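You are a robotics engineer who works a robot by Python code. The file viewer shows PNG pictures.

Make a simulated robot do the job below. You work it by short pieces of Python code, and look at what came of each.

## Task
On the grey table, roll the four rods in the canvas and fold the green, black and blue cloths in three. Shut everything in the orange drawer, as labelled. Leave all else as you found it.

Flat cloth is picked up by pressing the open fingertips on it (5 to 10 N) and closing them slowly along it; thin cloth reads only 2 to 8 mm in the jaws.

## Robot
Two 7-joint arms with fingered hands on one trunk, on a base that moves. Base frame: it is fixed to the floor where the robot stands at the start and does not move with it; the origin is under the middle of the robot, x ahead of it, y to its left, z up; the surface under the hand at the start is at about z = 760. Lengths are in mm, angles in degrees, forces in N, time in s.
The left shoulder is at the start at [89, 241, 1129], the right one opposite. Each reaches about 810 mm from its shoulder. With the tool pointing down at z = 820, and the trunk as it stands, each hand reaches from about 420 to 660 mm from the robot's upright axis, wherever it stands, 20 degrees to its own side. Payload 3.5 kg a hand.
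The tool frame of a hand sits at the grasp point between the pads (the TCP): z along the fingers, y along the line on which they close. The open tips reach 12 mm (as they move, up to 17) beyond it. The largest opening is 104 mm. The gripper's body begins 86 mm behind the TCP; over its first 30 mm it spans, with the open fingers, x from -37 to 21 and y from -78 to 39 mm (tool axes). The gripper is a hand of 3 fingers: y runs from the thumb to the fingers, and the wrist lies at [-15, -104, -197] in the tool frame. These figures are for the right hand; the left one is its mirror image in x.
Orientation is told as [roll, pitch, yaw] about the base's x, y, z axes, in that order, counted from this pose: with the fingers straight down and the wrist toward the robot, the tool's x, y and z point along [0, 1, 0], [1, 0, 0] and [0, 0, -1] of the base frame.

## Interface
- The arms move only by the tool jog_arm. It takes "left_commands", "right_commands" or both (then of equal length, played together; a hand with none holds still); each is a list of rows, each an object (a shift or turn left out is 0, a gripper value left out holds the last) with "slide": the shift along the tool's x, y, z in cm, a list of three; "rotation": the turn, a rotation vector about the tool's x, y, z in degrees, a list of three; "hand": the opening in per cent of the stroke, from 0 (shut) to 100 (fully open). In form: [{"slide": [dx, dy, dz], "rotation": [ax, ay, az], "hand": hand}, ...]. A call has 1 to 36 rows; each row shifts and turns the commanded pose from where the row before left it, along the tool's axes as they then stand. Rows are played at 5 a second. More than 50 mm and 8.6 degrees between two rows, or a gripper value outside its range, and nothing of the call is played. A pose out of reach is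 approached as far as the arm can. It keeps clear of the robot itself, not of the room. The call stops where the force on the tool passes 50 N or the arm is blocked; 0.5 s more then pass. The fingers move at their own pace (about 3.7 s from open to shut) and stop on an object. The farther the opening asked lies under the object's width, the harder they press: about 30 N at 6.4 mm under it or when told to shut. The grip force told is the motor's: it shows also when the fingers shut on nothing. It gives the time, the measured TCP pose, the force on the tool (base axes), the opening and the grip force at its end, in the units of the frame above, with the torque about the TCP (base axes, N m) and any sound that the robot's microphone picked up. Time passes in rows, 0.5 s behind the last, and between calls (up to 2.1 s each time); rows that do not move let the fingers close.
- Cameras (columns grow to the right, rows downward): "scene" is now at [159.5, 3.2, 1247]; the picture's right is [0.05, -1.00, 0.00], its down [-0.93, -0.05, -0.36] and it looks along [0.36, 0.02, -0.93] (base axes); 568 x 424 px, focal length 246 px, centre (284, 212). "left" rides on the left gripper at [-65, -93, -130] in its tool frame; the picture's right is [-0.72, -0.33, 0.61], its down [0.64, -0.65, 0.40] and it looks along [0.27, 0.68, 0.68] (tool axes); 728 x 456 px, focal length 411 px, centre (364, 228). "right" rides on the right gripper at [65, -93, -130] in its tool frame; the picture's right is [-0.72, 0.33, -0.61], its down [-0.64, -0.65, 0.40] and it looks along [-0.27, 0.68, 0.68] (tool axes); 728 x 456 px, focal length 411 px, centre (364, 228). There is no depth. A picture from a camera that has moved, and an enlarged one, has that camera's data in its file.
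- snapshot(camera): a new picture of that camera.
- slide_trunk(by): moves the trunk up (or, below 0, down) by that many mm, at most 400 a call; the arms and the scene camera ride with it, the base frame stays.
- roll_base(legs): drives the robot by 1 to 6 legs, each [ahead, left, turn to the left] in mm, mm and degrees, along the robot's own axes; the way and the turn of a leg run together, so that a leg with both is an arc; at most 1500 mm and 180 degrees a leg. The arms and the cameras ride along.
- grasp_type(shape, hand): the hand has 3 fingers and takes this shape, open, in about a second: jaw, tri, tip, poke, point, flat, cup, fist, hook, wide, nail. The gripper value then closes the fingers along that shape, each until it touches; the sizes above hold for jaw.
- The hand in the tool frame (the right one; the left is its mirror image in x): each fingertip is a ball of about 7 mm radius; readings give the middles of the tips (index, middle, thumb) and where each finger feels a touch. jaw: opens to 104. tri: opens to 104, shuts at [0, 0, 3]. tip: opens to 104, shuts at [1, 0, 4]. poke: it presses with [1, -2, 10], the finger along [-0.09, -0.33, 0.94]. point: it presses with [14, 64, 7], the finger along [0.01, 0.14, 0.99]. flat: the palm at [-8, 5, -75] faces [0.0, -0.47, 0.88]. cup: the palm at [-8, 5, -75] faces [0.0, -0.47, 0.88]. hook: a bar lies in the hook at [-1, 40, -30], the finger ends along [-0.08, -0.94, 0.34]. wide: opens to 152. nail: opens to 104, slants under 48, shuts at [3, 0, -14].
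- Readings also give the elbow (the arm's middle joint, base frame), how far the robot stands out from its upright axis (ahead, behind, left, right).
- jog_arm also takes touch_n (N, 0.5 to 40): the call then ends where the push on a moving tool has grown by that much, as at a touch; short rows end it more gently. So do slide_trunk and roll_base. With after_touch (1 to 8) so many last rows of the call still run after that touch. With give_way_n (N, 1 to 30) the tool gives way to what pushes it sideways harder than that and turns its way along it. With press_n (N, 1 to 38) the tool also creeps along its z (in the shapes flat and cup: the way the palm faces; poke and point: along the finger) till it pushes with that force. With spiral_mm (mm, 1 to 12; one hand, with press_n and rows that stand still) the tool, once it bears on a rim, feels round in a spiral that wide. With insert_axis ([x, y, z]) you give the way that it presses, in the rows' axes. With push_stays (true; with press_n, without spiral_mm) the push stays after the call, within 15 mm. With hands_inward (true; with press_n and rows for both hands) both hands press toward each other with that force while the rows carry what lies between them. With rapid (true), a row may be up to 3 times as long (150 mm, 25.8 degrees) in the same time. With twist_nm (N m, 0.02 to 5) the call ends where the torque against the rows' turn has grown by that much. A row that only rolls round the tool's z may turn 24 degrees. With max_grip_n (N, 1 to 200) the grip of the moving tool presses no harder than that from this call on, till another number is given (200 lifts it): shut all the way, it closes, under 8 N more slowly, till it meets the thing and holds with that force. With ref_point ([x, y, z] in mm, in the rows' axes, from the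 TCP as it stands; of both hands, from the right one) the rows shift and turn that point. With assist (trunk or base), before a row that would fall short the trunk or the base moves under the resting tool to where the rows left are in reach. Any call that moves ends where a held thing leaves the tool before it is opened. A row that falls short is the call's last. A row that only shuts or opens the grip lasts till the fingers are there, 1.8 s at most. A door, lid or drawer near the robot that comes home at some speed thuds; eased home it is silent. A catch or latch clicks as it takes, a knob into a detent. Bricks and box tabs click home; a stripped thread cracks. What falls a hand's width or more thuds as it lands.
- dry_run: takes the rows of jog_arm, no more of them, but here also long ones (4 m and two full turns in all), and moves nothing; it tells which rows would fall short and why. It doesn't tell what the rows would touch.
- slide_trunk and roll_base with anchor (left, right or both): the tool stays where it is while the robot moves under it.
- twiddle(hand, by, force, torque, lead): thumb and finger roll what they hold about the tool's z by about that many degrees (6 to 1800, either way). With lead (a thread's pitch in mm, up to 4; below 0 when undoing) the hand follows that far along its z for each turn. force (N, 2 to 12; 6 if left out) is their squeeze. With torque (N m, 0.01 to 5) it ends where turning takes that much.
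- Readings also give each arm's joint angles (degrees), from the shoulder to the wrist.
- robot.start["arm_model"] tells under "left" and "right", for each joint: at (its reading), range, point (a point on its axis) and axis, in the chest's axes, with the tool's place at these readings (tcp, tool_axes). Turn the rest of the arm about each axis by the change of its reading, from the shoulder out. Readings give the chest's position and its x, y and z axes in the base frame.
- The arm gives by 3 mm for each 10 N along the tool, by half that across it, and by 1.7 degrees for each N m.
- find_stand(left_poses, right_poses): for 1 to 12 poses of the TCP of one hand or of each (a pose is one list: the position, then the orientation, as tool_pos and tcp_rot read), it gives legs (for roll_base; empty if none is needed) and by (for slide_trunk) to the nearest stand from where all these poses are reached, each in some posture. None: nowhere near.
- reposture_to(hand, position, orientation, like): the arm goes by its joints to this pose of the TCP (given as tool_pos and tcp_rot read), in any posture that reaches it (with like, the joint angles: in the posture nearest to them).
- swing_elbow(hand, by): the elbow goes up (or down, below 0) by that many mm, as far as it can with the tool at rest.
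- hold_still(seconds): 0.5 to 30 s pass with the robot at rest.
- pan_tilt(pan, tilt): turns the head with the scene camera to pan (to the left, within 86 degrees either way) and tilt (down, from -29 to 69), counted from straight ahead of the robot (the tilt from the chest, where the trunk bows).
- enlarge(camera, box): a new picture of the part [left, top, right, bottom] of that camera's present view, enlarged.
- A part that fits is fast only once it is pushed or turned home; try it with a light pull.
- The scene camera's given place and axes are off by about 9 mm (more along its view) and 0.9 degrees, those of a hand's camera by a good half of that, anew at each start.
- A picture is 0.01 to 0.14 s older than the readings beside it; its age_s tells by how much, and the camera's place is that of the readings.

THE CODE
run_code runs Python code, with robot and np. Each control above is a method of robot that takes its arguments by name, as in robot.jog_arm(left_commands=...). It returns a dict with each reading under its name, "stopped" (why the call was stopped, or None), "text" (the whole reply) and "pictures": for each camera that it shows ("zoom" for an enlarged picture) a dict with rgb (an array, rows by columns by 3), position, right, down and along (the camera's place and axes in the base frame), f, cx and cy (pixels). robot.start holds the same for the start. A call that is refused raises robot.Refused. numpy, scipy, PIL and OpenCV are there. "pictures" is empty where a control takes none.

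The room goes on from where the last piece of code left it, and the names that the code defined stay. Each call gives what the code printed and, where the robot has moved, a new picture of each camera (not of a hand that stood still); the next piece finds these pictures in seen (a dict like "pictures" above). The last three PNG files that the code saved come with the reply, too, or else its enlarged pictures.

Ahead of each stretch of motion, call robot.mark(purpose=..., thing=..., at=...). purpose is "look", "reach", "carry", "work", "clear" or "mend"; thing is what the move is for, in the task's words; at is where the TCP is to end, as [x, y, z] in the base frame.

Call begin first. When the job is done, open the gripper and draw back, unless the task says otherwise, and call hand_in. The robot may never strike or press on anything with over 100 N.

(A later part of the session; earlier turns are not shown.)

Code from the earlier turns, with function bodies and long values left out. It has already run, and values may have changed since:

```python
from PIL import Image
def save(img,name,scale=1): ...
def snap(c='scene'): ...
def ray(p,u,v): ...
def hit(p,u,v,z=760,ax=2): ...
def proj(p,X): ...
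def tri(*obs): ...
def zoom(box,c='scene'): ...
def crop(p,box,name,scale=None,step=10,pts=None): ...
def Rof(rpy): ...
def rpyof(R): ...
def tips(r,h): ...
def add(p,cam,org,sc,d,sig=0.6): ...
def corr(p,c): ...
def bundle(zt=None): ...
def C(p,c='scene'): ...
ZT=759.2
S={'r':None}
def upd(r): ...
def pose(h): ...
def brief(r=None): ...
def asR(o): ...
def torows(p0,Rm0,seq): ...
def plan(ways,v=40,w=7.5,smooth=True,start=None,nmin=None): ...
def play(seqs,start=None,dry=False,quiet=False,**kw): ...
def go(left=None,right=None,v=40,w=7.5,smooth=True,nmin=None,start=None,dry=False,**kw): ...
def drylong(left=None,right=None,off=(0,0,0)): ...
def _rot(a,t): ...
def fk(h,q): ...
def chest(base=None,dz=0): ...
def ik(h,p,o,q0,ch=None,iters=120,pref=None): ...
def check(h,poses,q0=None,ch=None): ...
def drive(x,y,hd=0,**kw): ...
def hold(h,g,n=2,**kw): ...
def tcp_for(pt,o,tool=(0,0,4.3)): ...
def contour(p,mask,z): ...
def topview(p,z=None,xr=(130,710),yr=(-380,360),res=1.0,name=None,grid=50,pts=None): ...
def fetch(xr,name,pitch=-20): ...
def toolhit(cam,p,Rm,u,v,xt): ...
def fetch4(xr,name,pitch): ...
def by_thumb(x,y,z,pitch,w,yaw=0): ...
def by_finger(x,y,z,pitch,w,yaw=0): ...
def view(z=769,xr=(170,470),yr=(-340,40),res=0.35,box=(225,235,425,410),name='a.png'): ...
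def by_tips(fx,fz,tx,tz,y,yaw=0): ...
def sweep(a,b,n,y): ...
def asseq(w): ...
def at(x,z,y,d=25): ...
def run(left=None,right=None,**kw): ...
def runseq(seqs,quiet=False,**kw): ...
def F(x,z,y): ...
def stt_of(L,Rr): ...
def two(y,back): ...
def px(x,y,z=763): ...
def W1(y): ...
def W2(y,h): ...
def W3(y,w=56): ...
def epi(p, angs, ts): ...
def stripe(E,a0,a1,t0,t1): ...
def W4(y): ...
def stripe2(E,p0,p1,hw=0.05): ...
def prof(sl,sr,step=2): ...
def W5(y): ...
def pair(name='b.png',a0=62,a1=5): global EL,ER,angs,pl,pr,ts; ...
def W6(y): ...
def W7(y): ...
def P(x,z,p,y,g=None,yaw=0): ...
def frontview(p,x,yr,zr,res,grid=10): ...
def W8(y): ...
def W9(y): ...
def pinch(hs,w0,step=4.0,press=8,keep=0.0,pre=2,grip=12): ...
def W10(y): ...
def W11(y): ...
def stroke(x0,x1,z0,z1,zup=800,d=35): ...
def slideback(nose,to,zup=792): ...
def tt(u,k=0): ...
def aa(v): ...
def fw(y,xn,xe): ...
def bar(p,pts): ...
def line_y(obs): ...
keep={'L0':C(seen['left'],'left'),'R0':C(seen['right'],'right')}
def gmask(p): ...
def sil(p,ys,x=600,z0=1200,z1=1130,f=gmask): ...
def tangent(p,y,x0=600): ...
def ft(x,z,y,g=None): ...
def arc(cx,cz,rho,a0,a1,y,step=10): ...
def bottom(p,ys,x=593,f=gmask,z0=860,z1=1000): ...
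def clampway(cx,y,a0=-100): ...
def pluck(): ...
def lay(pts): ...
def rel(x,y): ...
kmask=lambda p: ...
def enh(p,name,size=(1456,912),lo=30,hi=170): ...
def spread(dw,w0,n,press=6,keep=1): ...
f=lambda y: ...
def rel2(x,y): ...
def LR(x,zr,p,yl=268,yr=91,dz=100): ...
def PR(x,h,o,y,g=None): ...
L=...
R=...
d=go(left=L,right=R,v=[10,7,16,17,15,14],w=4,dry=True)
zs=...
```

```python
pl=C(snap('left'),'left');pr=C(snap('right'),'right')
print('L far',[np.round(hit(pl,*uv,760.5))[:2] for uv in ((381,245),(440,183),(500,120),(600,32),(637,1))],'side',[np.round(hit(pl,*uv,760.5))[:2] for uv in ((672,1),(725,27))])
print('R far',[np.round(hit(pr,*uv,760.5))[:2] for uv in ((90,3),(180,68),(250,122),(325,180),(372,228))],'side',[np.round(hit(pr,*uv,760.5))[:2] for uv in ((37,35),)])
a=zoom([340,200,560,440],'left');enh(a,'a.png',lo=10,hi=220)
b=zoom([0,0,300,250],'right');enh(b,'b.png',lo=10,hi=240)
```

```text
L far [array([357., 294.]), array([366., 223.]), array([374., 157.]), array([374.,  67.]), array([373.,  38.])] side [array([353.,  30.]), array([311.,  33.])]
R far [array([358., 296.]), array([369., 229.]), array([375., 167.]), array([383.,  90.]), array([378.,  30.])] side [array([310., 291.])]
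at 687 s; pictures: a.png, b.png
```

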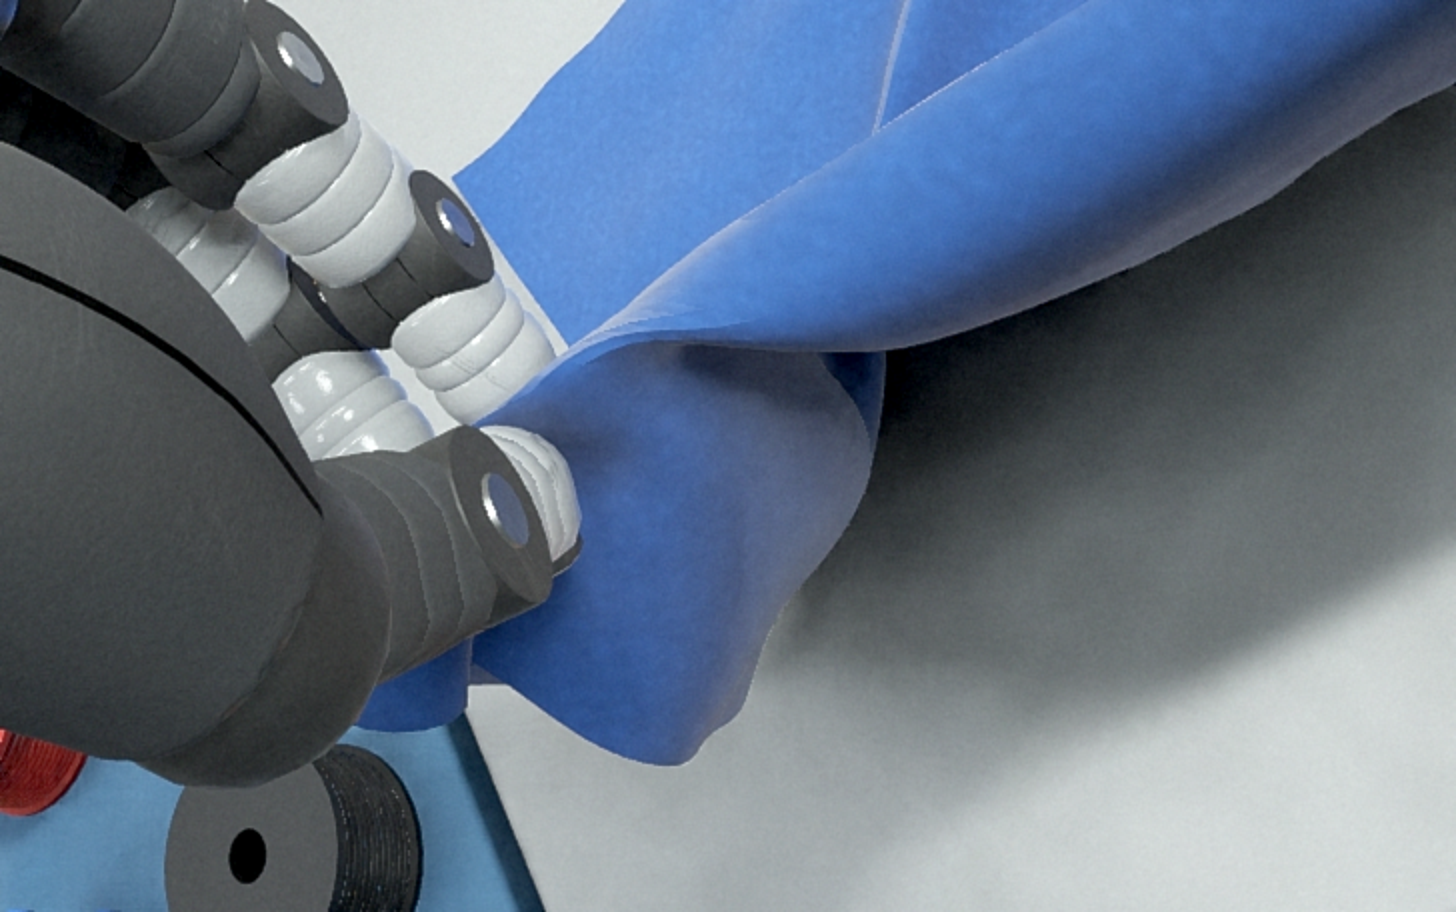

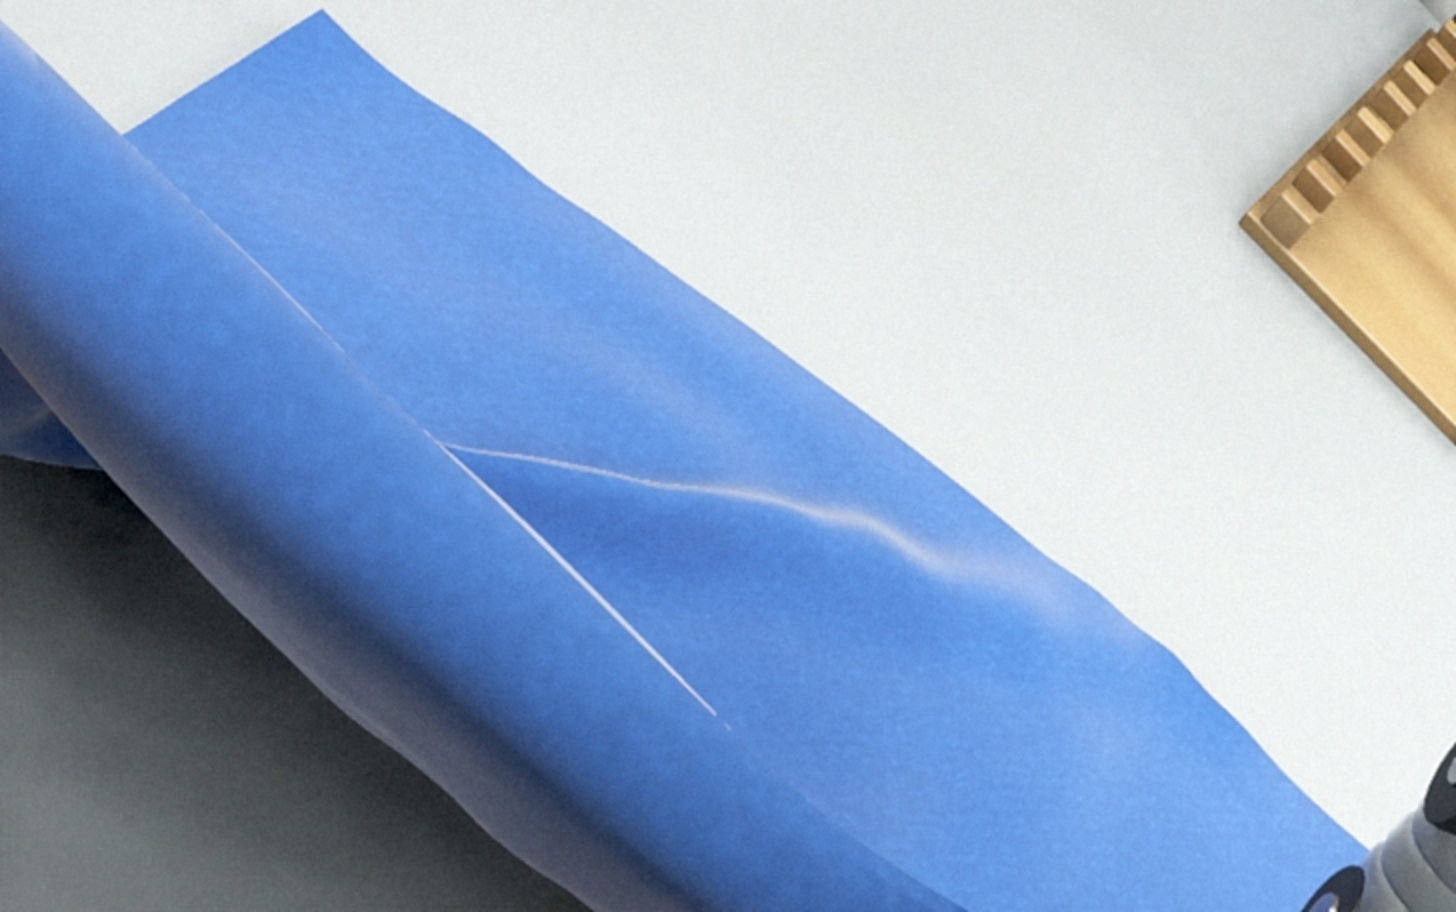

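```python
def arc(x0,y,pf,end=120):
    return [P(x0,ZT+118,4,y),P(x0+16,ZT+106,8,y),P(x0+60,ZT+75,pf*0.6,y),P(x0+92,ZT+43,pf*0.85,y),P(x0+end,ZT+16,pf,y)]
for pf in (30,26,22):
    L=arc(236,263,pf);R=arc(250,68.5,pf)
    d=go(left=L+[P(376,ZT+26,pf-2,263),P(384,ZT+55,pf-10,263)],right=R+[P(390,ZT+26,pf-2,68.5),P(398,ZT+55,pf-10,68.5)],v=[10,10,13,12,10,10,10],dry=True)
```

```text
23 rows: every row is in reach
left fingertips at the last pose, as now bent (base frame): [[392.0, 255.0, 812.0], [394.0, 272.0, 813.0], [380.0, 261.0, 819.0]]
right fingertips at the last pose, as now bent (base frame): [[406.0, 74.0, 813.0], [405.0, 58.0, 815.0], [396.0, 69.0, 819.0]]
23 rows: every row is in reach
left fingertips at the last pose, as now bent (base frame): [[392.0, 255.0, 813.0], [394.0, 272.0, 814.0], [379.0, 261.0, 819.0]]
right fingertips at the last pose, as now bent (base frame): [[406.0, 74.0, 814.0], [405.0, 58.0, 816.0], [395.0, 69.0, 819.0]]
23 rows: every row is in reach
left fingertips at the last pose, as now bent (base frame): [[392.0, 255.0, 813.0], [394.0, 272.0, 814.0], [379.0, 261.0, 818.0]]
right fingertips at the last pose, as now bent (base frame): [[407.0, 74.0, 814.0], [405.0, 58.0, 816.0], [395.0, 69.0, 819.0]]
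at 687 s; pictures: scene
```

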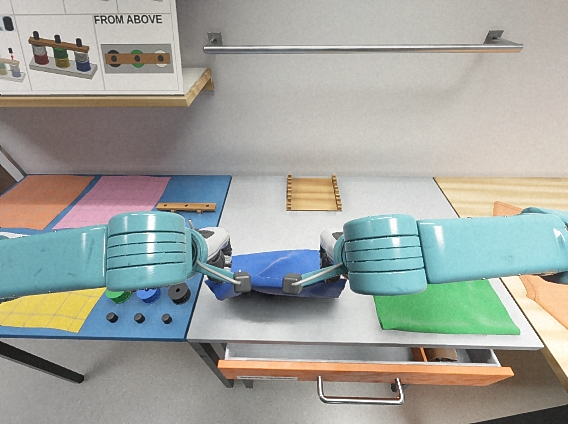

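```python
robot.mark(purpose='work',thing='blue cloth (fold in three)',at=[356,263,778])
L=arc(236,263,30,end=117);R=arc(250,68.5,30,end=117)
r=go(left=L,right=R,v=[9,8,13,12,9])
zs=zoom([190,200,370,335]);Image.fromarray(zs['rgb']).resize((1136,848),Image.BICUBIC).save('a.png')
topview(C(zs),z=765,xr=(180,440),yr=(0,340),res=0.33,name='b.png',grid=20)
```

```text
t 691.4 stopped None base [-212.3, 131.8, 0.8] trunk [-231.0, 523.0]
  left [354.4, 261.5, 778.8] [-0.6, 29.6, -0.8] F [-0.7, -1.8, 1.4] w 8.4 g 12.1 q [77.2, 20.1, -74.3, 68.0, 62.0, -82.3, 44.5] el [144.0, 455.0, 1023.0]
  right [369.3, 69.1, 779.8] [0.2, 29.5, 0.2] F [-0.6, -0.4, 1.3] w 4.4 g 12.1 q [81.7, 10.2, -80.5, 57.0, 65.5, -79.4, 47.5] el [167.0, -129.0, 1038.0]
   > left joints allow a turn about the tool's z of: [60.0, -60.0]
   > right joints allow a turn about the tool's z of: [40.0, -60.0]
at 691 s; pictures: scene, right, left, a.png, b.png
```

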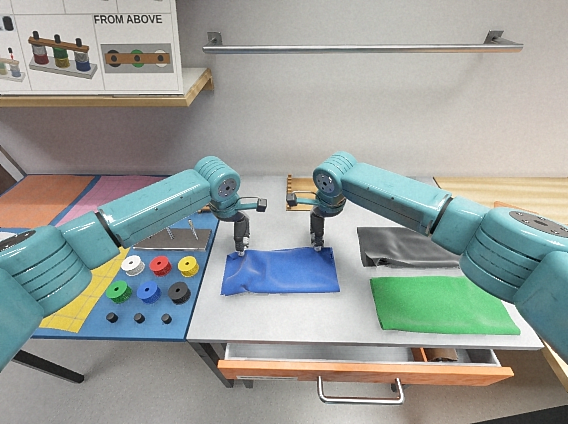

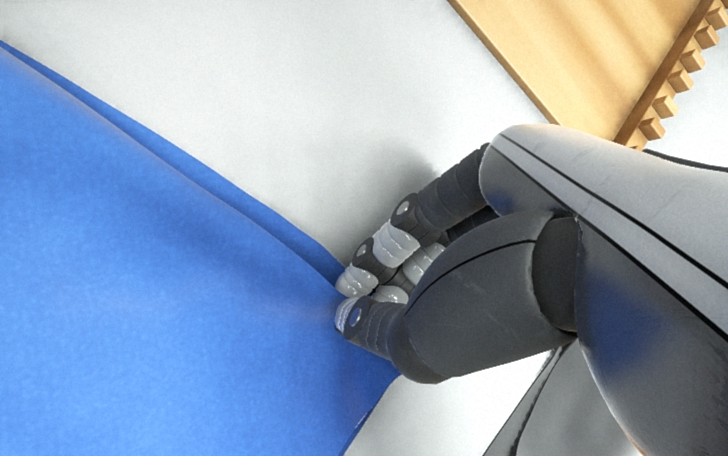

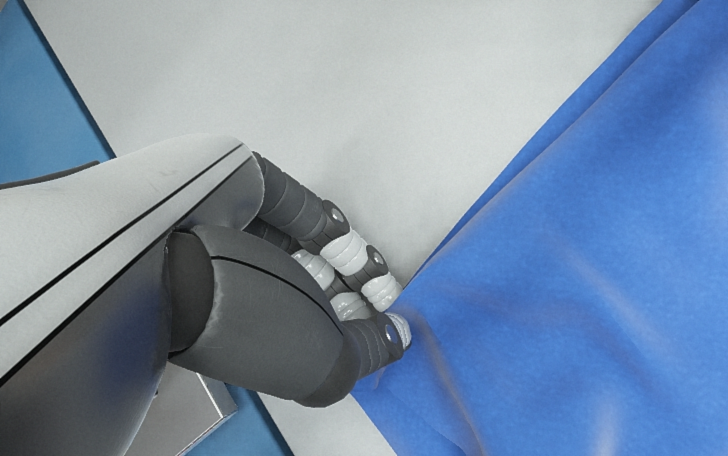

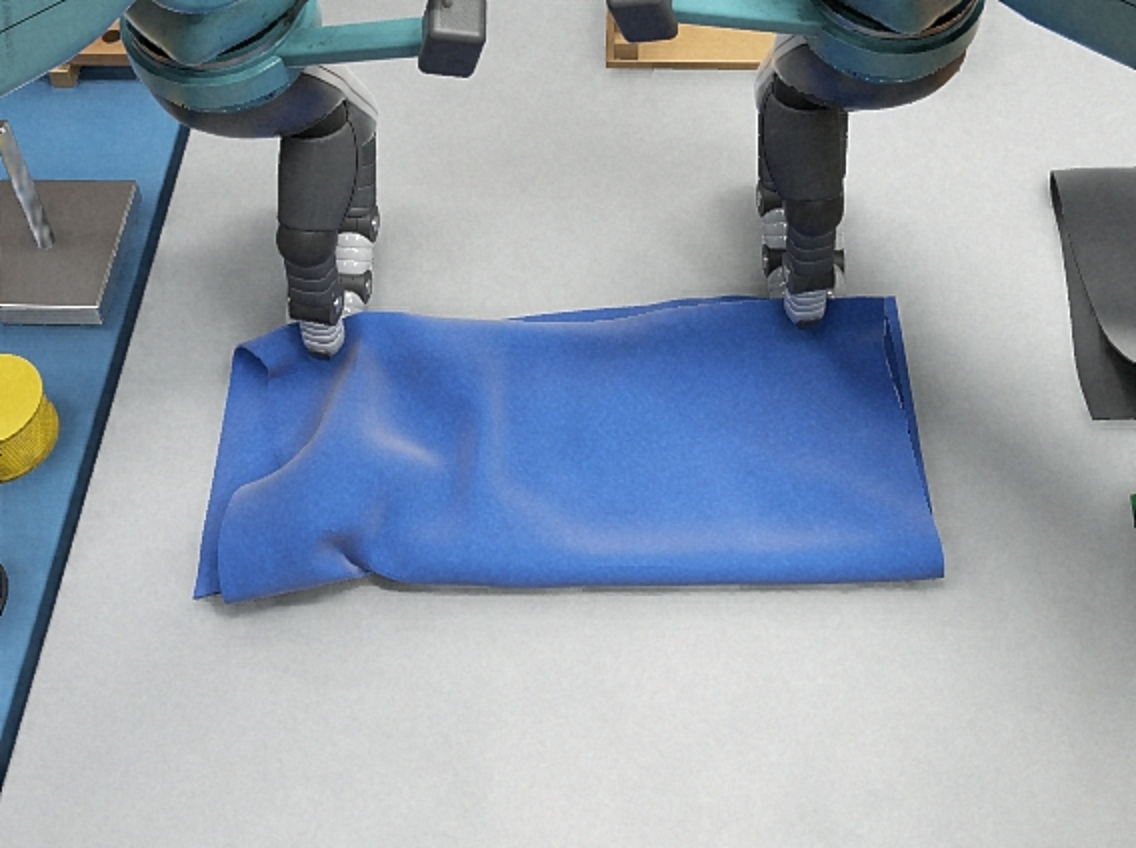

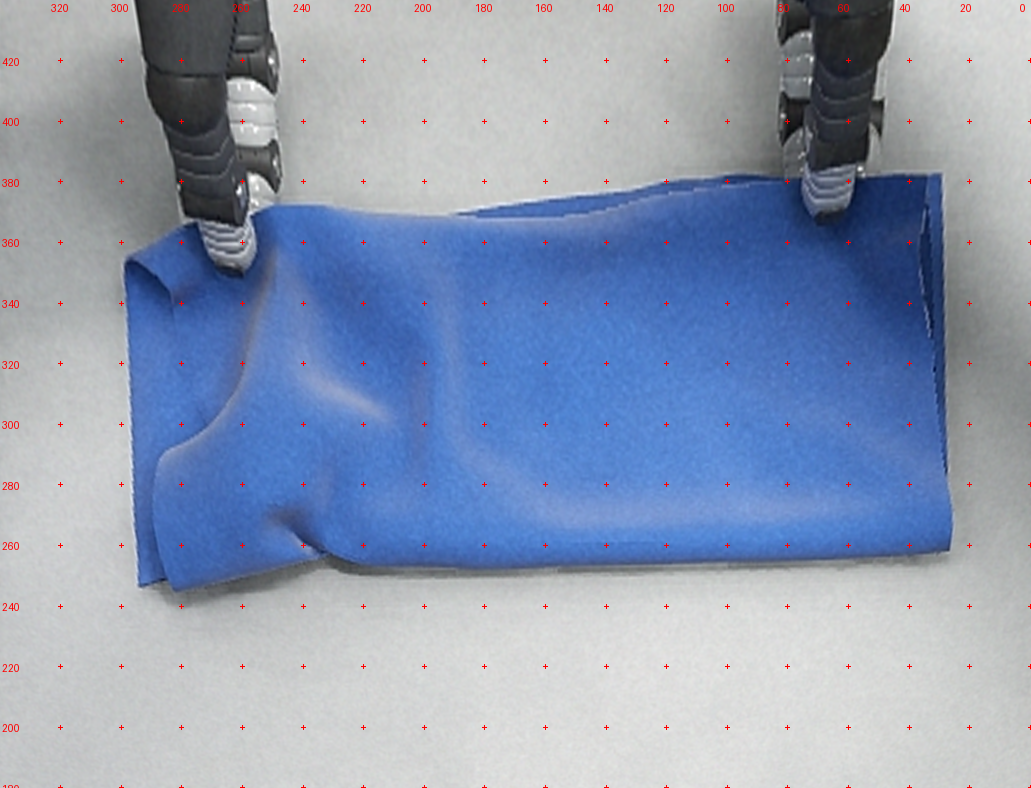

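```python
robot.mark(purpose='clear',thing='blue cloth',at=[360,262,850])
L=rel(353,262)+[P(360,ZT+100,5,262,20)];R=rel(367,69)+[P(372,ZT+100,5,60,20)]
r=run(left=L,right=R,v=[3,3,8,14,18],nmin=[2,2,0,0,0])
zs=zoom([190,200,370,335]);topview(C(zs),z=765,xr=(180,440),yr=(0,340),res=0.33,name='a.png',grid=20)
zb=zoom([345,215,425,280]);enh(zb,'b.png',size=(1136,848),lo=10,hi=200)
zl=zoom([225,362,325,395]);Image.fromarray(zl['rgb']).resize((1136,848),Image.BICUBIC).save('c.png')
```

```text
t 694.6 stopped None base [-212.3, 131.8, 0.8] trunk [-231.0, 523.0]
  left [360.9, 261.7, 862.3] [0.1, 5.2, 0.2] F [0.0, -0.9, 0.1] w 21.9 g 0.0 q [80.3, 32.2, -75.2, 99.9, 44.9, -82.2, 64.4] el [128.0, 514.0, 1046.0]
  right [372.5, 59.4, 862.5] [0.0, 5.0, -0.1] F [0.6, 0.4, 0.2] w 19.0 g 0.1 q [86.7, 24.9, -83.3, 93.9, 47.1, -80.3, 71.1] el [159.0, -205.0, 1067.0]
   > left joints allow a turn about the tool's z of: [120.0, -110.0]
   > right joints allow a turn about the tool's z of: [90.0, -110.0]
at 695 s; pictures: scene, right, left, a.png, b.png, c.png
```

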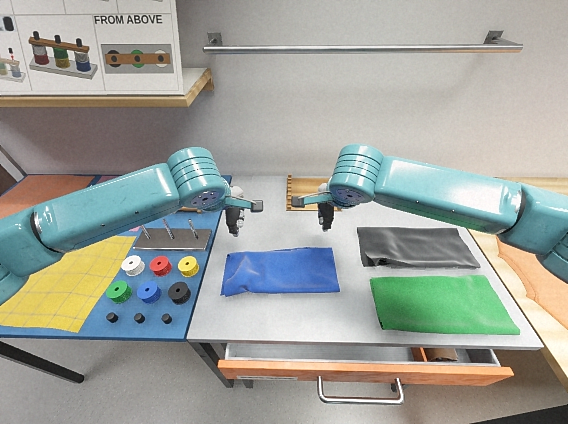

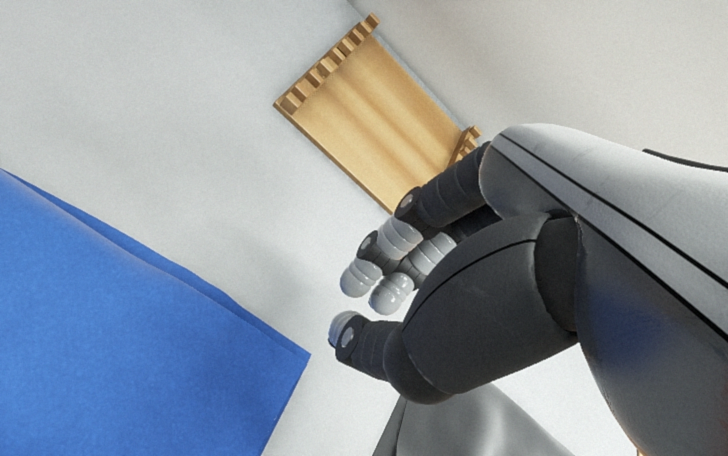

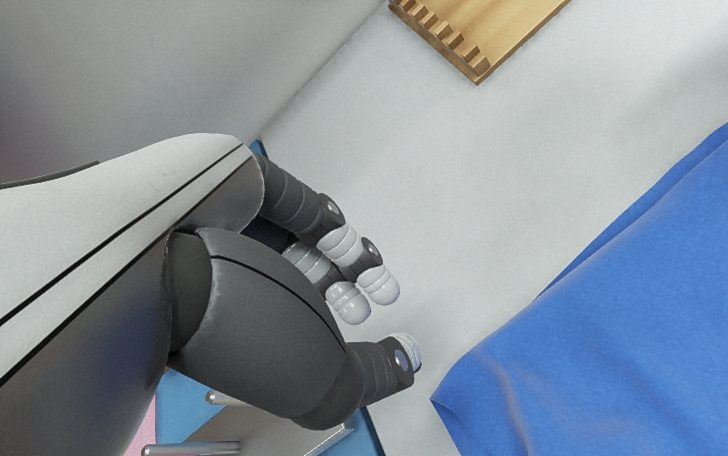

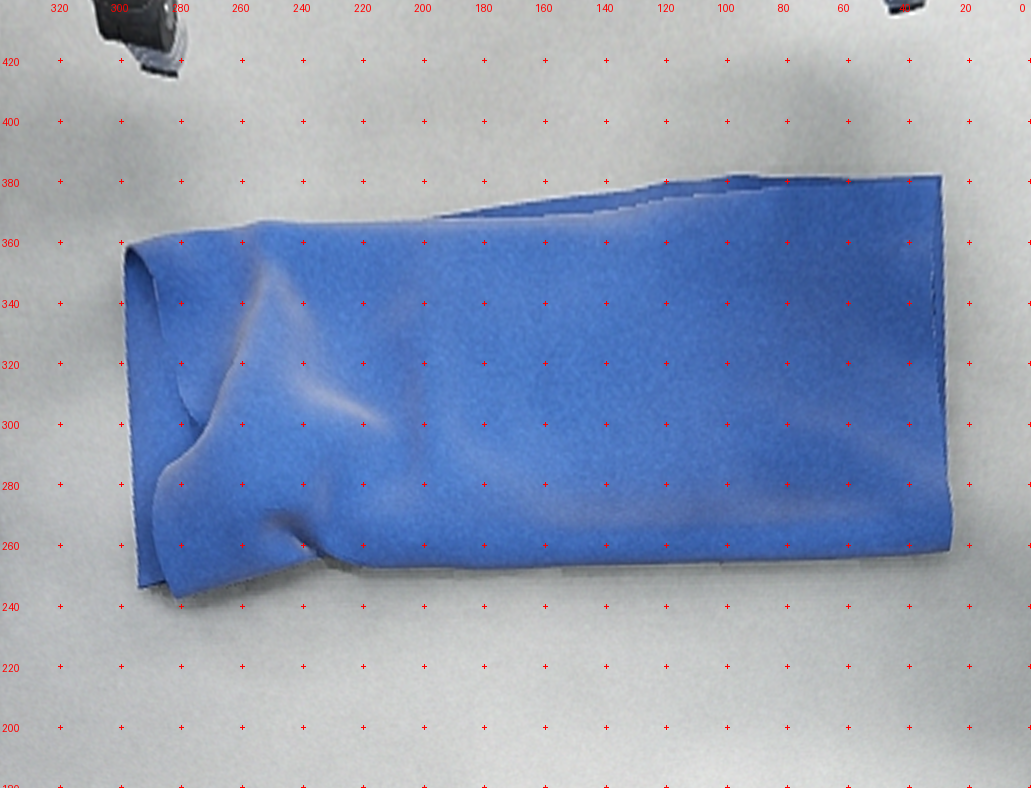

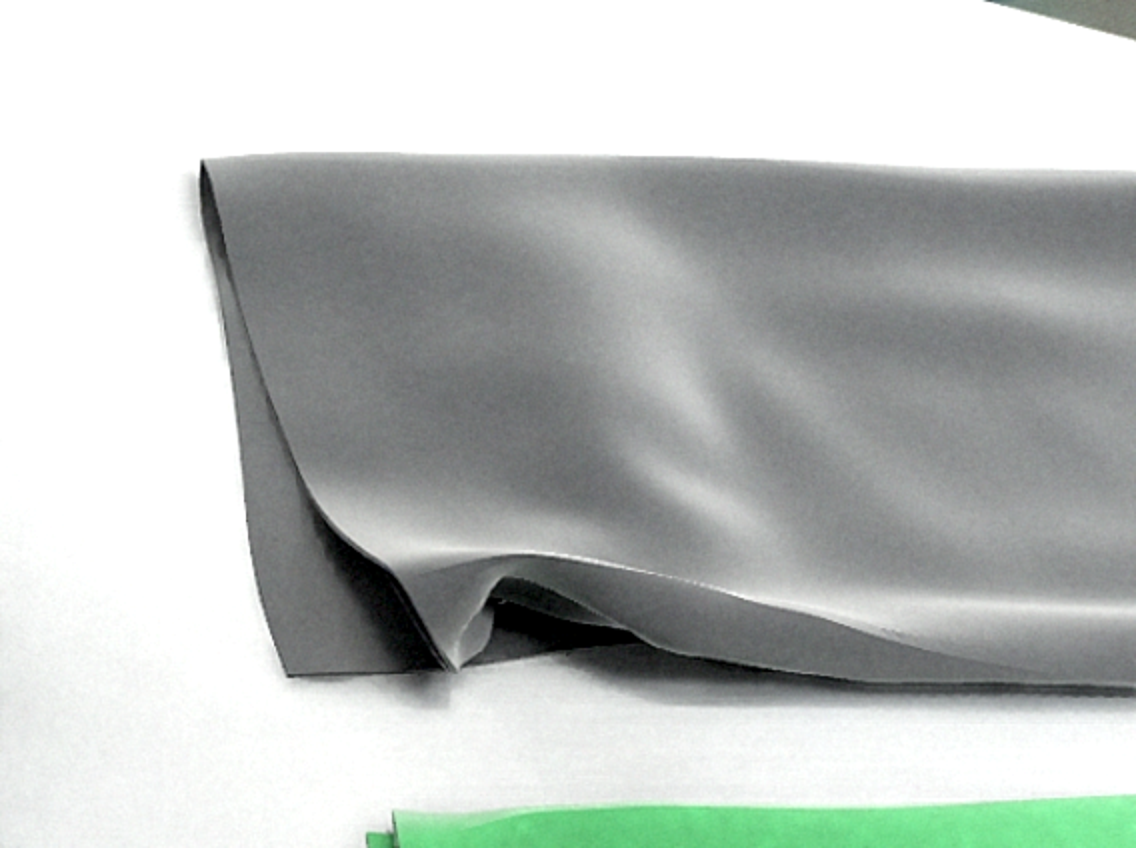

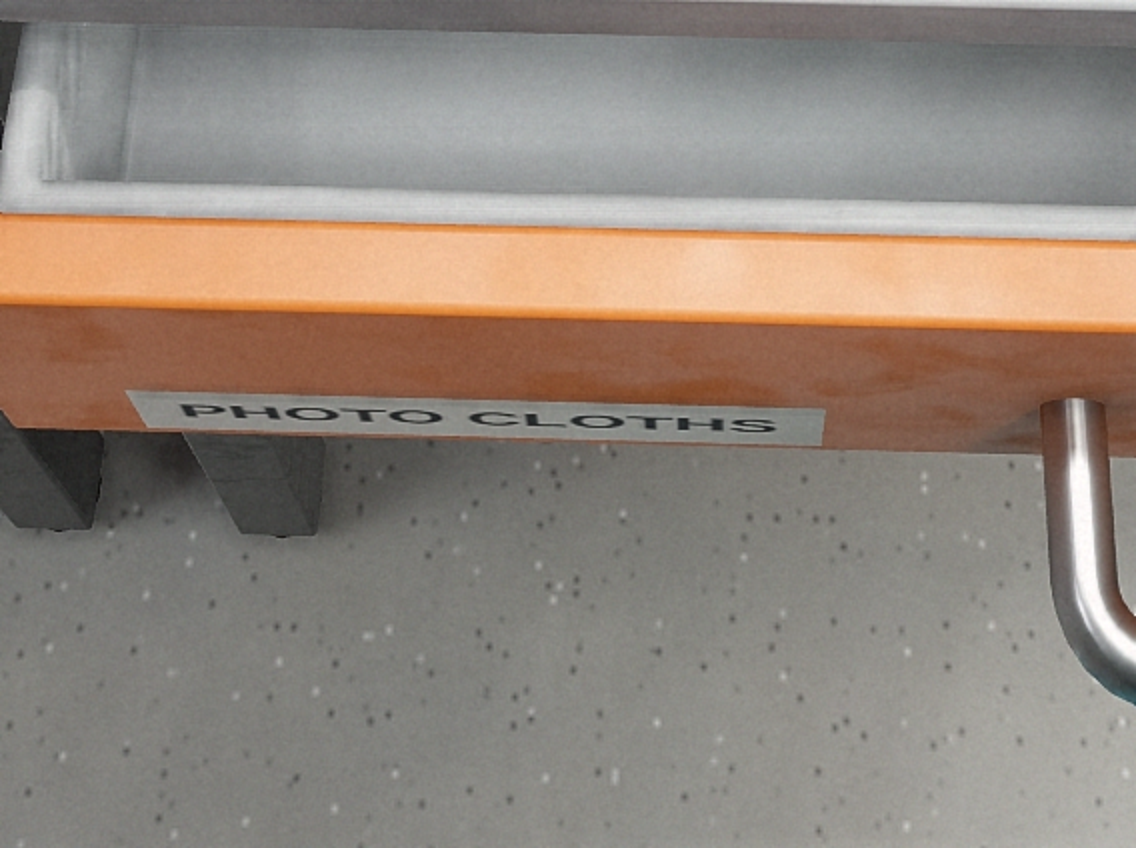

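```python
keep['blueF']=zs
Lp=by_thumb(324,273,774.5,-12,20);Rp=by_thumb(332,72,774.5,-12,20)
d=np.array([-132,-45,0])
go(left=[Lp,(Lp[0]+[0,16,0],Lp[1],20),(Lp[0]+[0,16,0]+d,Lp[1],20)],right=[Rp,Rp,(Rp[0]+d+[-3,0,0],Rp[1],20)],v=30,dry=True)
for b in ((-380,0),(-420,0)):
    print('base',b)
    ch=chest(b+(0,))
    check('left',[([380,-75,778],[0,-20,0]),([380,-75,778],[0,-35,0]),([145,-40,765],[0,-45,0]),([145,215,765],[0,-45,0]),([110,158,760],[0,-20,0]),([20,158,668],[0,-10,0]),([20,158,668],[0,-20,0])],ch=ch)
    check('right',[([380,-285,778],[0,-20,0]),([380,-285,778],[0,-35,0]),([145,-235,765],[0,-45,0]),([145,20,765],[0,-45,0]),([110,-36,760],[0,-20,0]),([20,-36,668],[0,-10,0]),([20,-36,668],[0,-20,0])],ch=ch)
print(S['r']['chest position'])
```

```text
9 rows: every row is in reach
left fingertips at the last pose, as now bent (base frame): [[224.0, 238.0, 782.0], [226.0, 255.0, 782.0], [194.0, 243.0, 777.0]]
right fingertips at the last pose, as now bent (base frame): [[227.0, 33.0, 781.0], [229.0, 16.0, 781.0], [203.0, 28.0, 778.0]]
base (-380, 0)
l [380 -75 778] [  0. -20.   0.] q [  79.  -15. -102.   18.   23.  -37.   83.] err 76 4 elb [ -29.  133. 1024.] wr [197.   3. 922.]
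l [380 -75 778] [  0. -35.   0.] q [ 71. -16. -76.  18. -26. -38.  98.] err 73 4 elb [ -42.  130. 1000.] wr [179.  -1. 890.]
l [145 -40 765] [  0. -45.   0.] q [ 28.   2. -66.  87. -64. -66.  84.] err 0 0 elb [-191.  226.  848.] wr [-68. -25. 831.]
l [145 215 765] [  0. -45.   0.] q [ 10.  38. -40. 111. -57. -44.  91.] err 0 0 elb [-273.  413.  886.] wr [-68. 230. 831.]
l [110 158 760] [  0. -20.   0.] q [ 16.  30. -40. 122. -17. -67.  54.] err 0 0 elb [-243.  376.  867.] wr [-56. 173. 910.]
l [ 20 158 668] [  0. -10.   0.] q [  2.  30. -41. 119. -22. -62.  57.] err 0 0 elb [-311.  374.  863.] wr [-117.  173.  844.]
l [ 20 158 668] [  0. -20.   0.] q [ -4.  29. -40. 117. -39. -52.  66.] err 0 0 elb [-339.  370.  864.] wr [-146.  173.  818.]
r [ 380 -285  778] [  0. -20.   0.] q [ 70.  29. -67.  50.  28. -27.  44.] err 0 0 elb [ -49. -363.  999.] wr [ 214. -300.  928.]
r [ 380 -285  778] [  0. -35.   0.] q [ 54.  26. -45.  56. -13. -18.  62.] err 0 0 elb [ -85. -355.  943.] wr [ 181. -300.  880.]
r [ 145 -235  765] [  0. -45.   0.] q [ -0.  28. -22. 111. -54. -29.  77.] err 0 0 elb [-319. -371.  862.] wr [ -68. -250.  831.]
r [145  20 765] [  0. -45.   0.] q [ 24.   4. -61.  91. -66. -62.  82.] err 0 0 elb [-211. -236.  842.] wr [-68.   5. 831.]
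r [110 -36 760] [  0. -20.   0.] q [ 20.   9. -49. 111. -31. -74.  52.] err 0 0 elb [-222. -265.  840.] wr [-56. -51. 910.]
r [ 20 -36 668] [  0. -10.   0.] q [  8.  10. -52. 108. -34. -70.  57.] err 0 0 elb [-288. -272.  833.] wr [-117.  -51.  844.]
r [ 20 -36 668] [  0. -20.   0.] q [  5.  12. -54. 106. -49. -63.  67.] err 0 0 elb [-307. -279.  834.] wr [-146.  -51.  818.]
base (-420, 0)
l [380 -75 778] [  0. -20.   0.] q [  83.  -16. -126.   18.   39.  -32.   93.] err 90 4 elb [ -66.  136. 1030.] wr [160.  14. 918.]
l [380 -75 778] [  0. -35.   0.] q [  80.  -16. -131.   18.   17.  -36.  117.] err 87 2 elb [ -72.  134. 1017.] wr [148.  13. 893.]
l [145 -40 765] [  0. -45.   0.] q [ 37.   2. -70.  80. -57. -67.  89.] err 0 0 elb [-189.  225.  866.] wr [-68. -25. 831.]
l [145 215 765] [  0. -45.   0.] q [ 18.  37. -44. 105. -54. -43.  91.] err 0 0 elb [-277.  408.  887.] wr [-68. 230. 831.]
l [110 158 760] [  0. -20.   0.] q [ 26.  31. -45. 115. -13. -66.  57.] err 0 0 elb [-242.  380.  880.] wr [-56. 173. 910.]
l [ 20 158 668] [  0. -10.   0.] q [ 11.  30. -43. 114. -17. -62.  58.] err 0 0 elb [-310.  375.  863.] wr [-117.  173.  844.]
l [ 20 158 668] [  0. -20.   0.] q [  3.  28. -41. 112. -34. -52.  64.] err 0 0 elb [-345.  366.  858.] wr [-146.  173.  818.]
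r [ 380 -285  778] [  0. -20.   0.] q [ 77.  10. -54.  11.  57. -15.  -3.] err 3 0 elb [ -49. -271. 1027.] wr [ 211. -299.  928.]
r [ 380 -285  778] [  0. -35.   0.] q [ 61.  10. -15.  30.  29.  -7. -12.] err 0 0 elb [ -86. -285.  962.] wr [ 181. -300.  880.]
r [ 145 -235  765] [  0. -45.   0.] q [  2.   4.  -2. 104.  -7. -14.  11.] err 0 0 elb [-348. -261.  832.] wr [ -68. -250.  831.]
r [145  20 765] [  0. -45.   0.] q [  2. -21.  -1.  91. -38.   0.  -6.] err 146 23 elb [-347. -132.  852.] wr [ -76. -119.  785.]
r [110 -36 760] [  0. -20.   0.] q [ 27.   8. -48. 104. -26. -71.  52.] err 0 0 elb [-231. -260.  849.] wr [-56. -51. 910.]
r [ 20 -36 668] [  0. -10.   0.] q [ 16.  10. -52. 103. -28. -70.  58.] err 0 0 elb [-288. -272.  836.] wr [-117.  -51.  844.]
r [ 20 -36 668] [  0. -20.   0.] q [ 12.  11. -54. 101. -43. -63.  67.] err 0 0 elb [-310. -277.  834.] wr [-146.  -51.  818.]
[-142.6, 132.8, 1137.7]
at 695 s; pictures: scene
```

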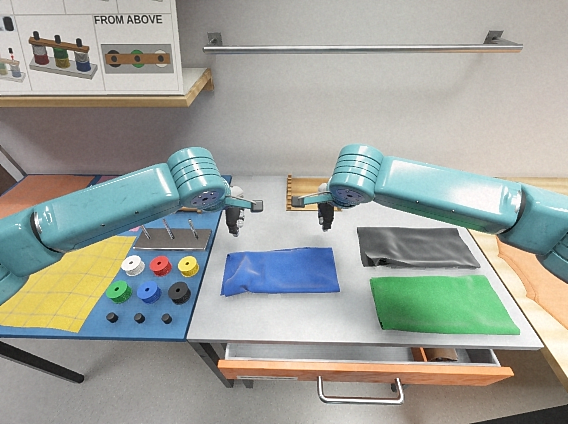

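```python
robot.mark(purpose='work',thing='blue cloth (smooth the fold)',at=[341,289,778])
Lp=by_thumb(324,273,773.5,-12,20);Rp=by_thumb(332,72,773,-12,20)
r=run(left=[(Lp[0]+[3,4,24],Lp[1],20),Lp],right=[(Rp[0]+[3,0,24],Rp[1],20),Rp],v=[24,9])
Rl=pose('left')[1]
st=list(Rl.T@np.array([0,3.0,0])/10)
r=upd(robot.jog_arm(left_commands=[{},{},{}]+[{'slide':st}]*6+[{}],right_commands=[{}]*10,press_n=4));brief()
print(tips(r,'left'),tips(r,'right'))
zs=zoom([190,200,370,335]);topview(C(zs),z=765,xr=(180,440),yr=(0,340),res=0.33,name='a.png',grid=20)
```

```text
t 696.4 stopped None base [-212.3, 131.8, 0.8] trunk [-231.0, 523.0]
  left [340.1, 273.5, 780.1] [0.3, -11.6, -0.3] F [0.1, -0.6, 0.8] w 20.7 g 0.1 q [66.8, 38.4, -84.0, 110.0, 11.6, -72.3, 80.9] el [85.0, 541.0, 993.0]
  right [348.6, 72.1, 779.4] [-0.2, -11.7, -0.1] F [0.1, -0.3, 1.0] w 19.4 g 0.0 q [75.6, 25.2, -94.5, 102.5, 14.5, -77.4, 91.1] el [138.0, -207.0, 1009.0]
   > left joints allow a turn about the tool's z of: [60.0, -110.0]
   > right joints allow a turn about the tool's z of: [130.0, -70.0]
t 698.9 stopped None base [-212.3, 131.8, 0.8] trunk [-231.0, 523.0]
  left [341.4, 289.8, 778.1] [0.1, -11.6, -0.2] F [0.2, -3.2, 3.6] w 20.1 g 0.1 q [66.2, 41.1, -83.4, 110.2, 11.8, -69.8, 80.2] el [77.0, 552.0, 995.0]
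  right [349.5, 72.2, 777.0] [-0.1, -11.7, -0.1] F [-0.1, 0.4, 3.6] w 20.9 g 0.1 q [75.3, 25.1, -94.4, 101.9, 14.2, -76.9, 91.1] el [138.0, -207.0, 1008.0]
   > left joints allow a turn about the tool's z of: [60.0, -70.0]
   > right joints allow a turn about the tool's z of: [130.0, -70.0]
[[358.9 283.4 777.6]
 [359.8 300.4 778. ]
 [324.8 290.1 771.1]] [[366.9  78.  775.9]
 [367.2  60.7 776.2]
 [332.6  73.4 770.9]]
at 699 s; pictures: scene, right, left, a.png
```

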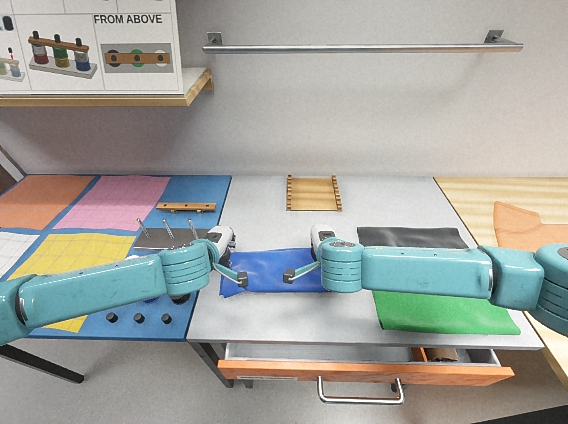

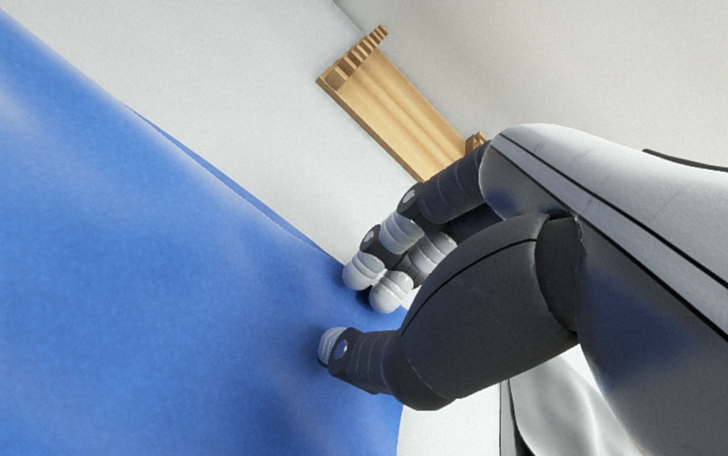

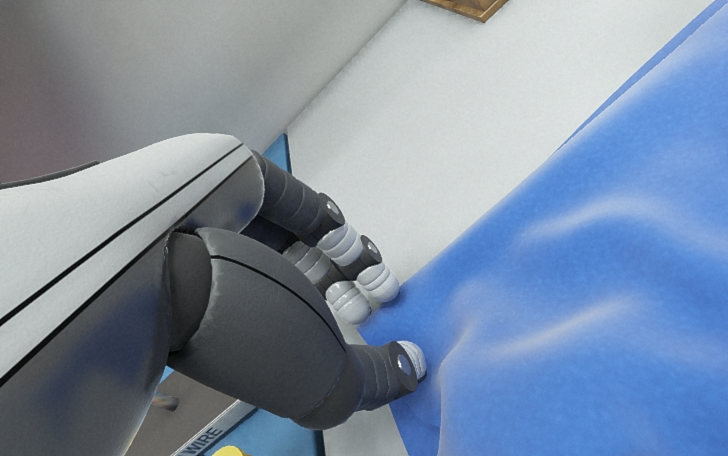

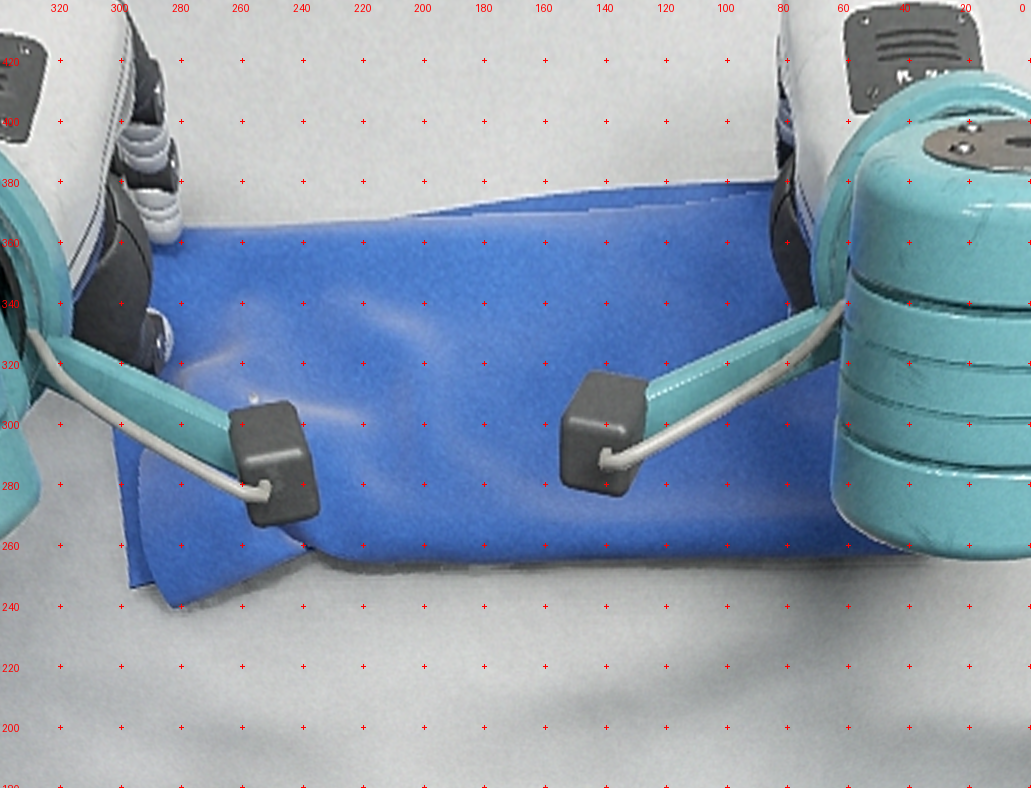

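```python
def slide(dl,dr,n,press=4,ease=True):
    cmd={}
    s=np.linspace(0,1,n+1)
    if ease: s=0.5*s+0.5*(3*s**2-2*s**3)
    for h,d in(('left',dl),('right',dr)):
        if d is None: continue
        Rm=pose(h)[1];v=Rm.T@np.array(d,float)/10
        cmd[h+'_commands']=[{'slide':[float(x) for x in v*k]} for k in np.diff(s)]
    r=upd(robot.jog_arm(**cmd,press_n=press));brief();return r
robot.mark(purpose='carry',thing='blue cloth (slide to the table edge)',at=[210,243,778])
r=slide([-131,-47,0],[-136,-44,0],11)
print(tips(r,'left'),tips(r,'right'))
zs=zoom([190,240,390,390]);topview(C(zs),z=763,xr=(80,320),yr=(-60,300),res=0.33,name='a.png',grid=20)
```

```text
t 701.6 stopped None base [-212.3, 131.8, 0.8] trunk [-231.0, 523.0]
  left [213.9, 243.8, 778.2] [-0.1, -12.1, -0.1] F [2.9, 0.1, 14.0] w 19.0 g 0.0 q [54.7, 37.9, -86.9, 131.2, -3.3, -92.5, 86.9] el [50.0, 538.0, 949.0]
  right [216.4, 29.0, 776.5] [0.1, -11.9, -0.2] F [2.6, 0.9, 13.1] w 21.7 g 0.1 q [65.4, 37.0, -98.3, 130.8, 0.7, -94.0, 97.4] el [90.0, -264.0, 980.0]
   > left joints allow a turn about the tool's z of: [90.0, -30.0]
   > right joints allow a turn about the tool's z of: [30.0, -90.0]
[[231.4 237.5 777.9]
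 [232.3 254.5 778.2]
 [197.3 244.  771.1]] [[233.8  34.7 775.5]
 [234.1  17.4 775.7]
 [199.6  28.3 770.1]]
at 702 s; pictures: scene, right, left, a.png
```

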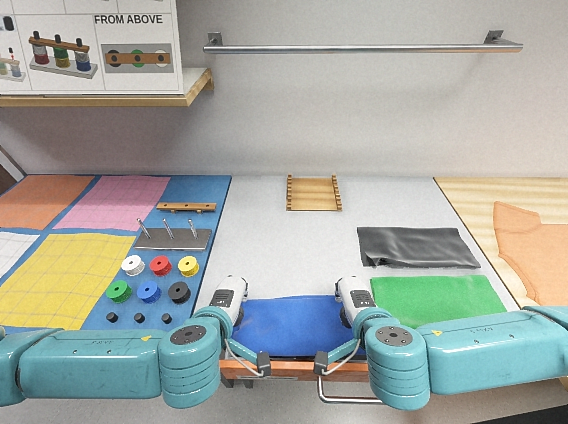

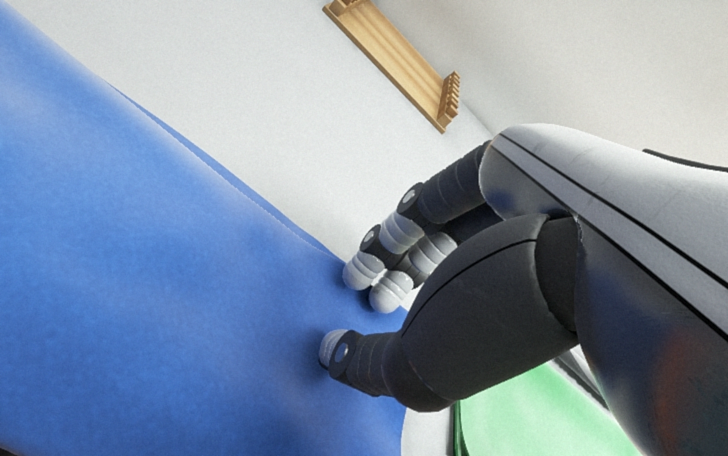

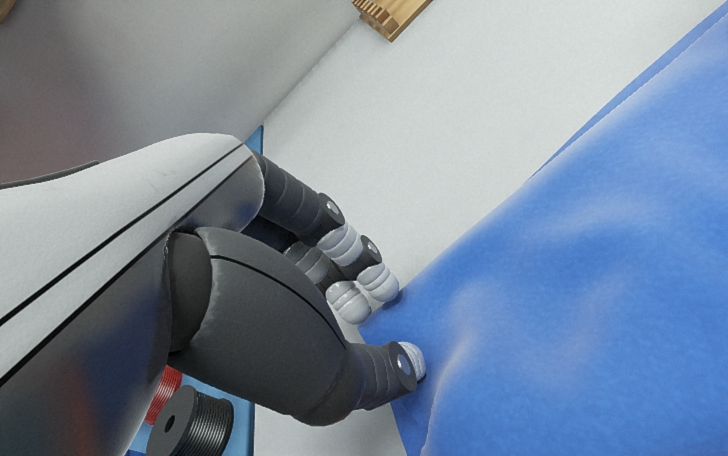

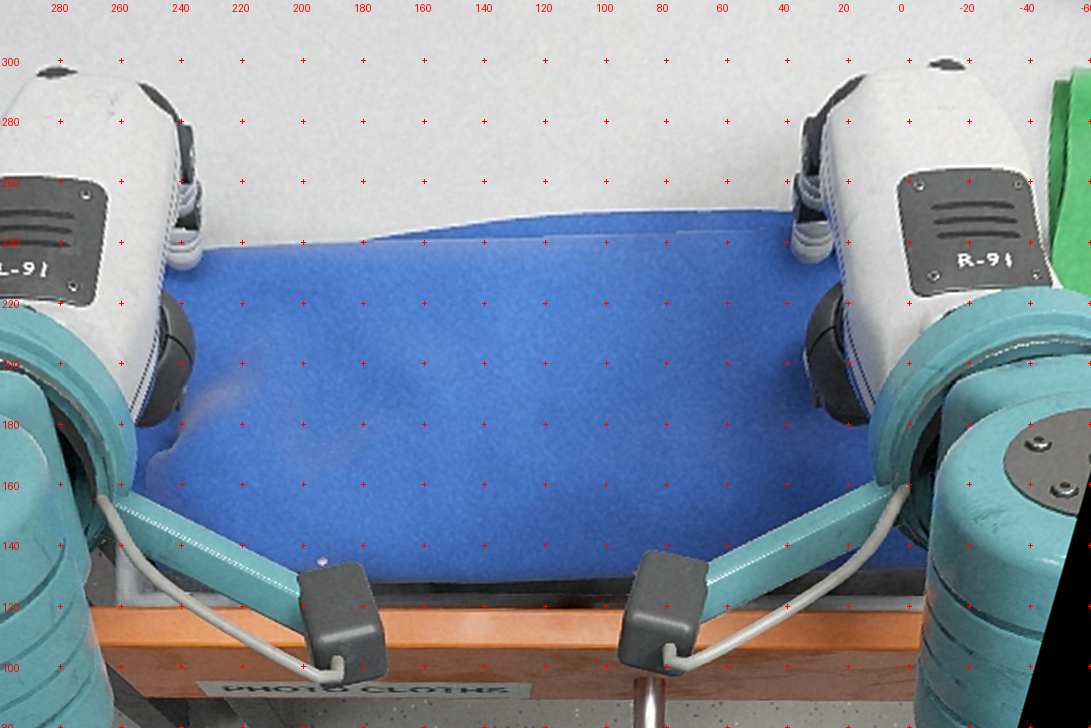

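```python
pL,RL=pose('left');pR,RR=pose('right')
L=[(pL+[-8,0,0],RL,None),(pL+[-8,0,10],RL,None),(pL+[10,0,70],[0,-15,0],None)]
R=[(pR+[-10,0,0],RR,None),(pR+[-10,0,10],RR,None),(pR+[20,0,70],[0,-20,0],32)]
r=run(left=L,right=R,v=[4,6,20],smooth=False)
robot.mark(purpose='reach',thing='orange drawer handle',at=[87,0,680])
r=drive(-474,94,0);brief()
zs=zoom([200,190,420,330]);topview(C(zs),z=762,xr=(80,480),yr=(-340,300),res=0.5,name='a.png',grid=20)
```

```text
t 703.9 stopped None base [-212.4, 131.8, 0.8] trunk [-231.0, 523.0]
  left [221.0, 243.5, 842.1] [0.1, -14.5, -0.1] F [-0.1, -0.9, -0.3] w 19.8 g 0.1 q [60.2, 37.2, -82.3, 138.6, 2.6, -100.8, 83.8] el [70.0, 536.0, 968.0]
  right [234.6, 28.4, 840.7] [-0.2, -20.1, 0.3] F [-0.6, 0.0, 0.1] w 33.2 g 0.0 q [70.3, 37.2, -96.3, 137.3, -1.5, -100.5, 94.9] el [102.0, -265.0, 999.0]
   > left joints allow a turn about the tool's z of: [320.0, -10.0]
   > right joints allow a turn about the tool's z of: [20.0, -90.0]
t 706.2 stopped None base [-472.9, 93.4, 0.1] trunk [-231.0, 523.0]
  left [-40.1, 203.9, 841.3] [0.1, -14.7, -0.5] F [-0.1, -0.9, -0.2] w 19.6 g 0.1 q [60.1, 37.3, -82.4, 138.4, 2.2, -100.6, 83.8] el [-190.0, 497.0, 968.0]
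  right [-28.5, -11.6, 840.1] [-0.2, -20.1, -0.1] F [-0.3, -0.6, 0.1] w 33.2 g 0.1 q [70.3, 37.3, -96.3, 137.2, -1.6, -100.4, 94.9] el [-163.0, -304.0, 999.0]
at 706 s; pictures: scene, right, left, a.png
```

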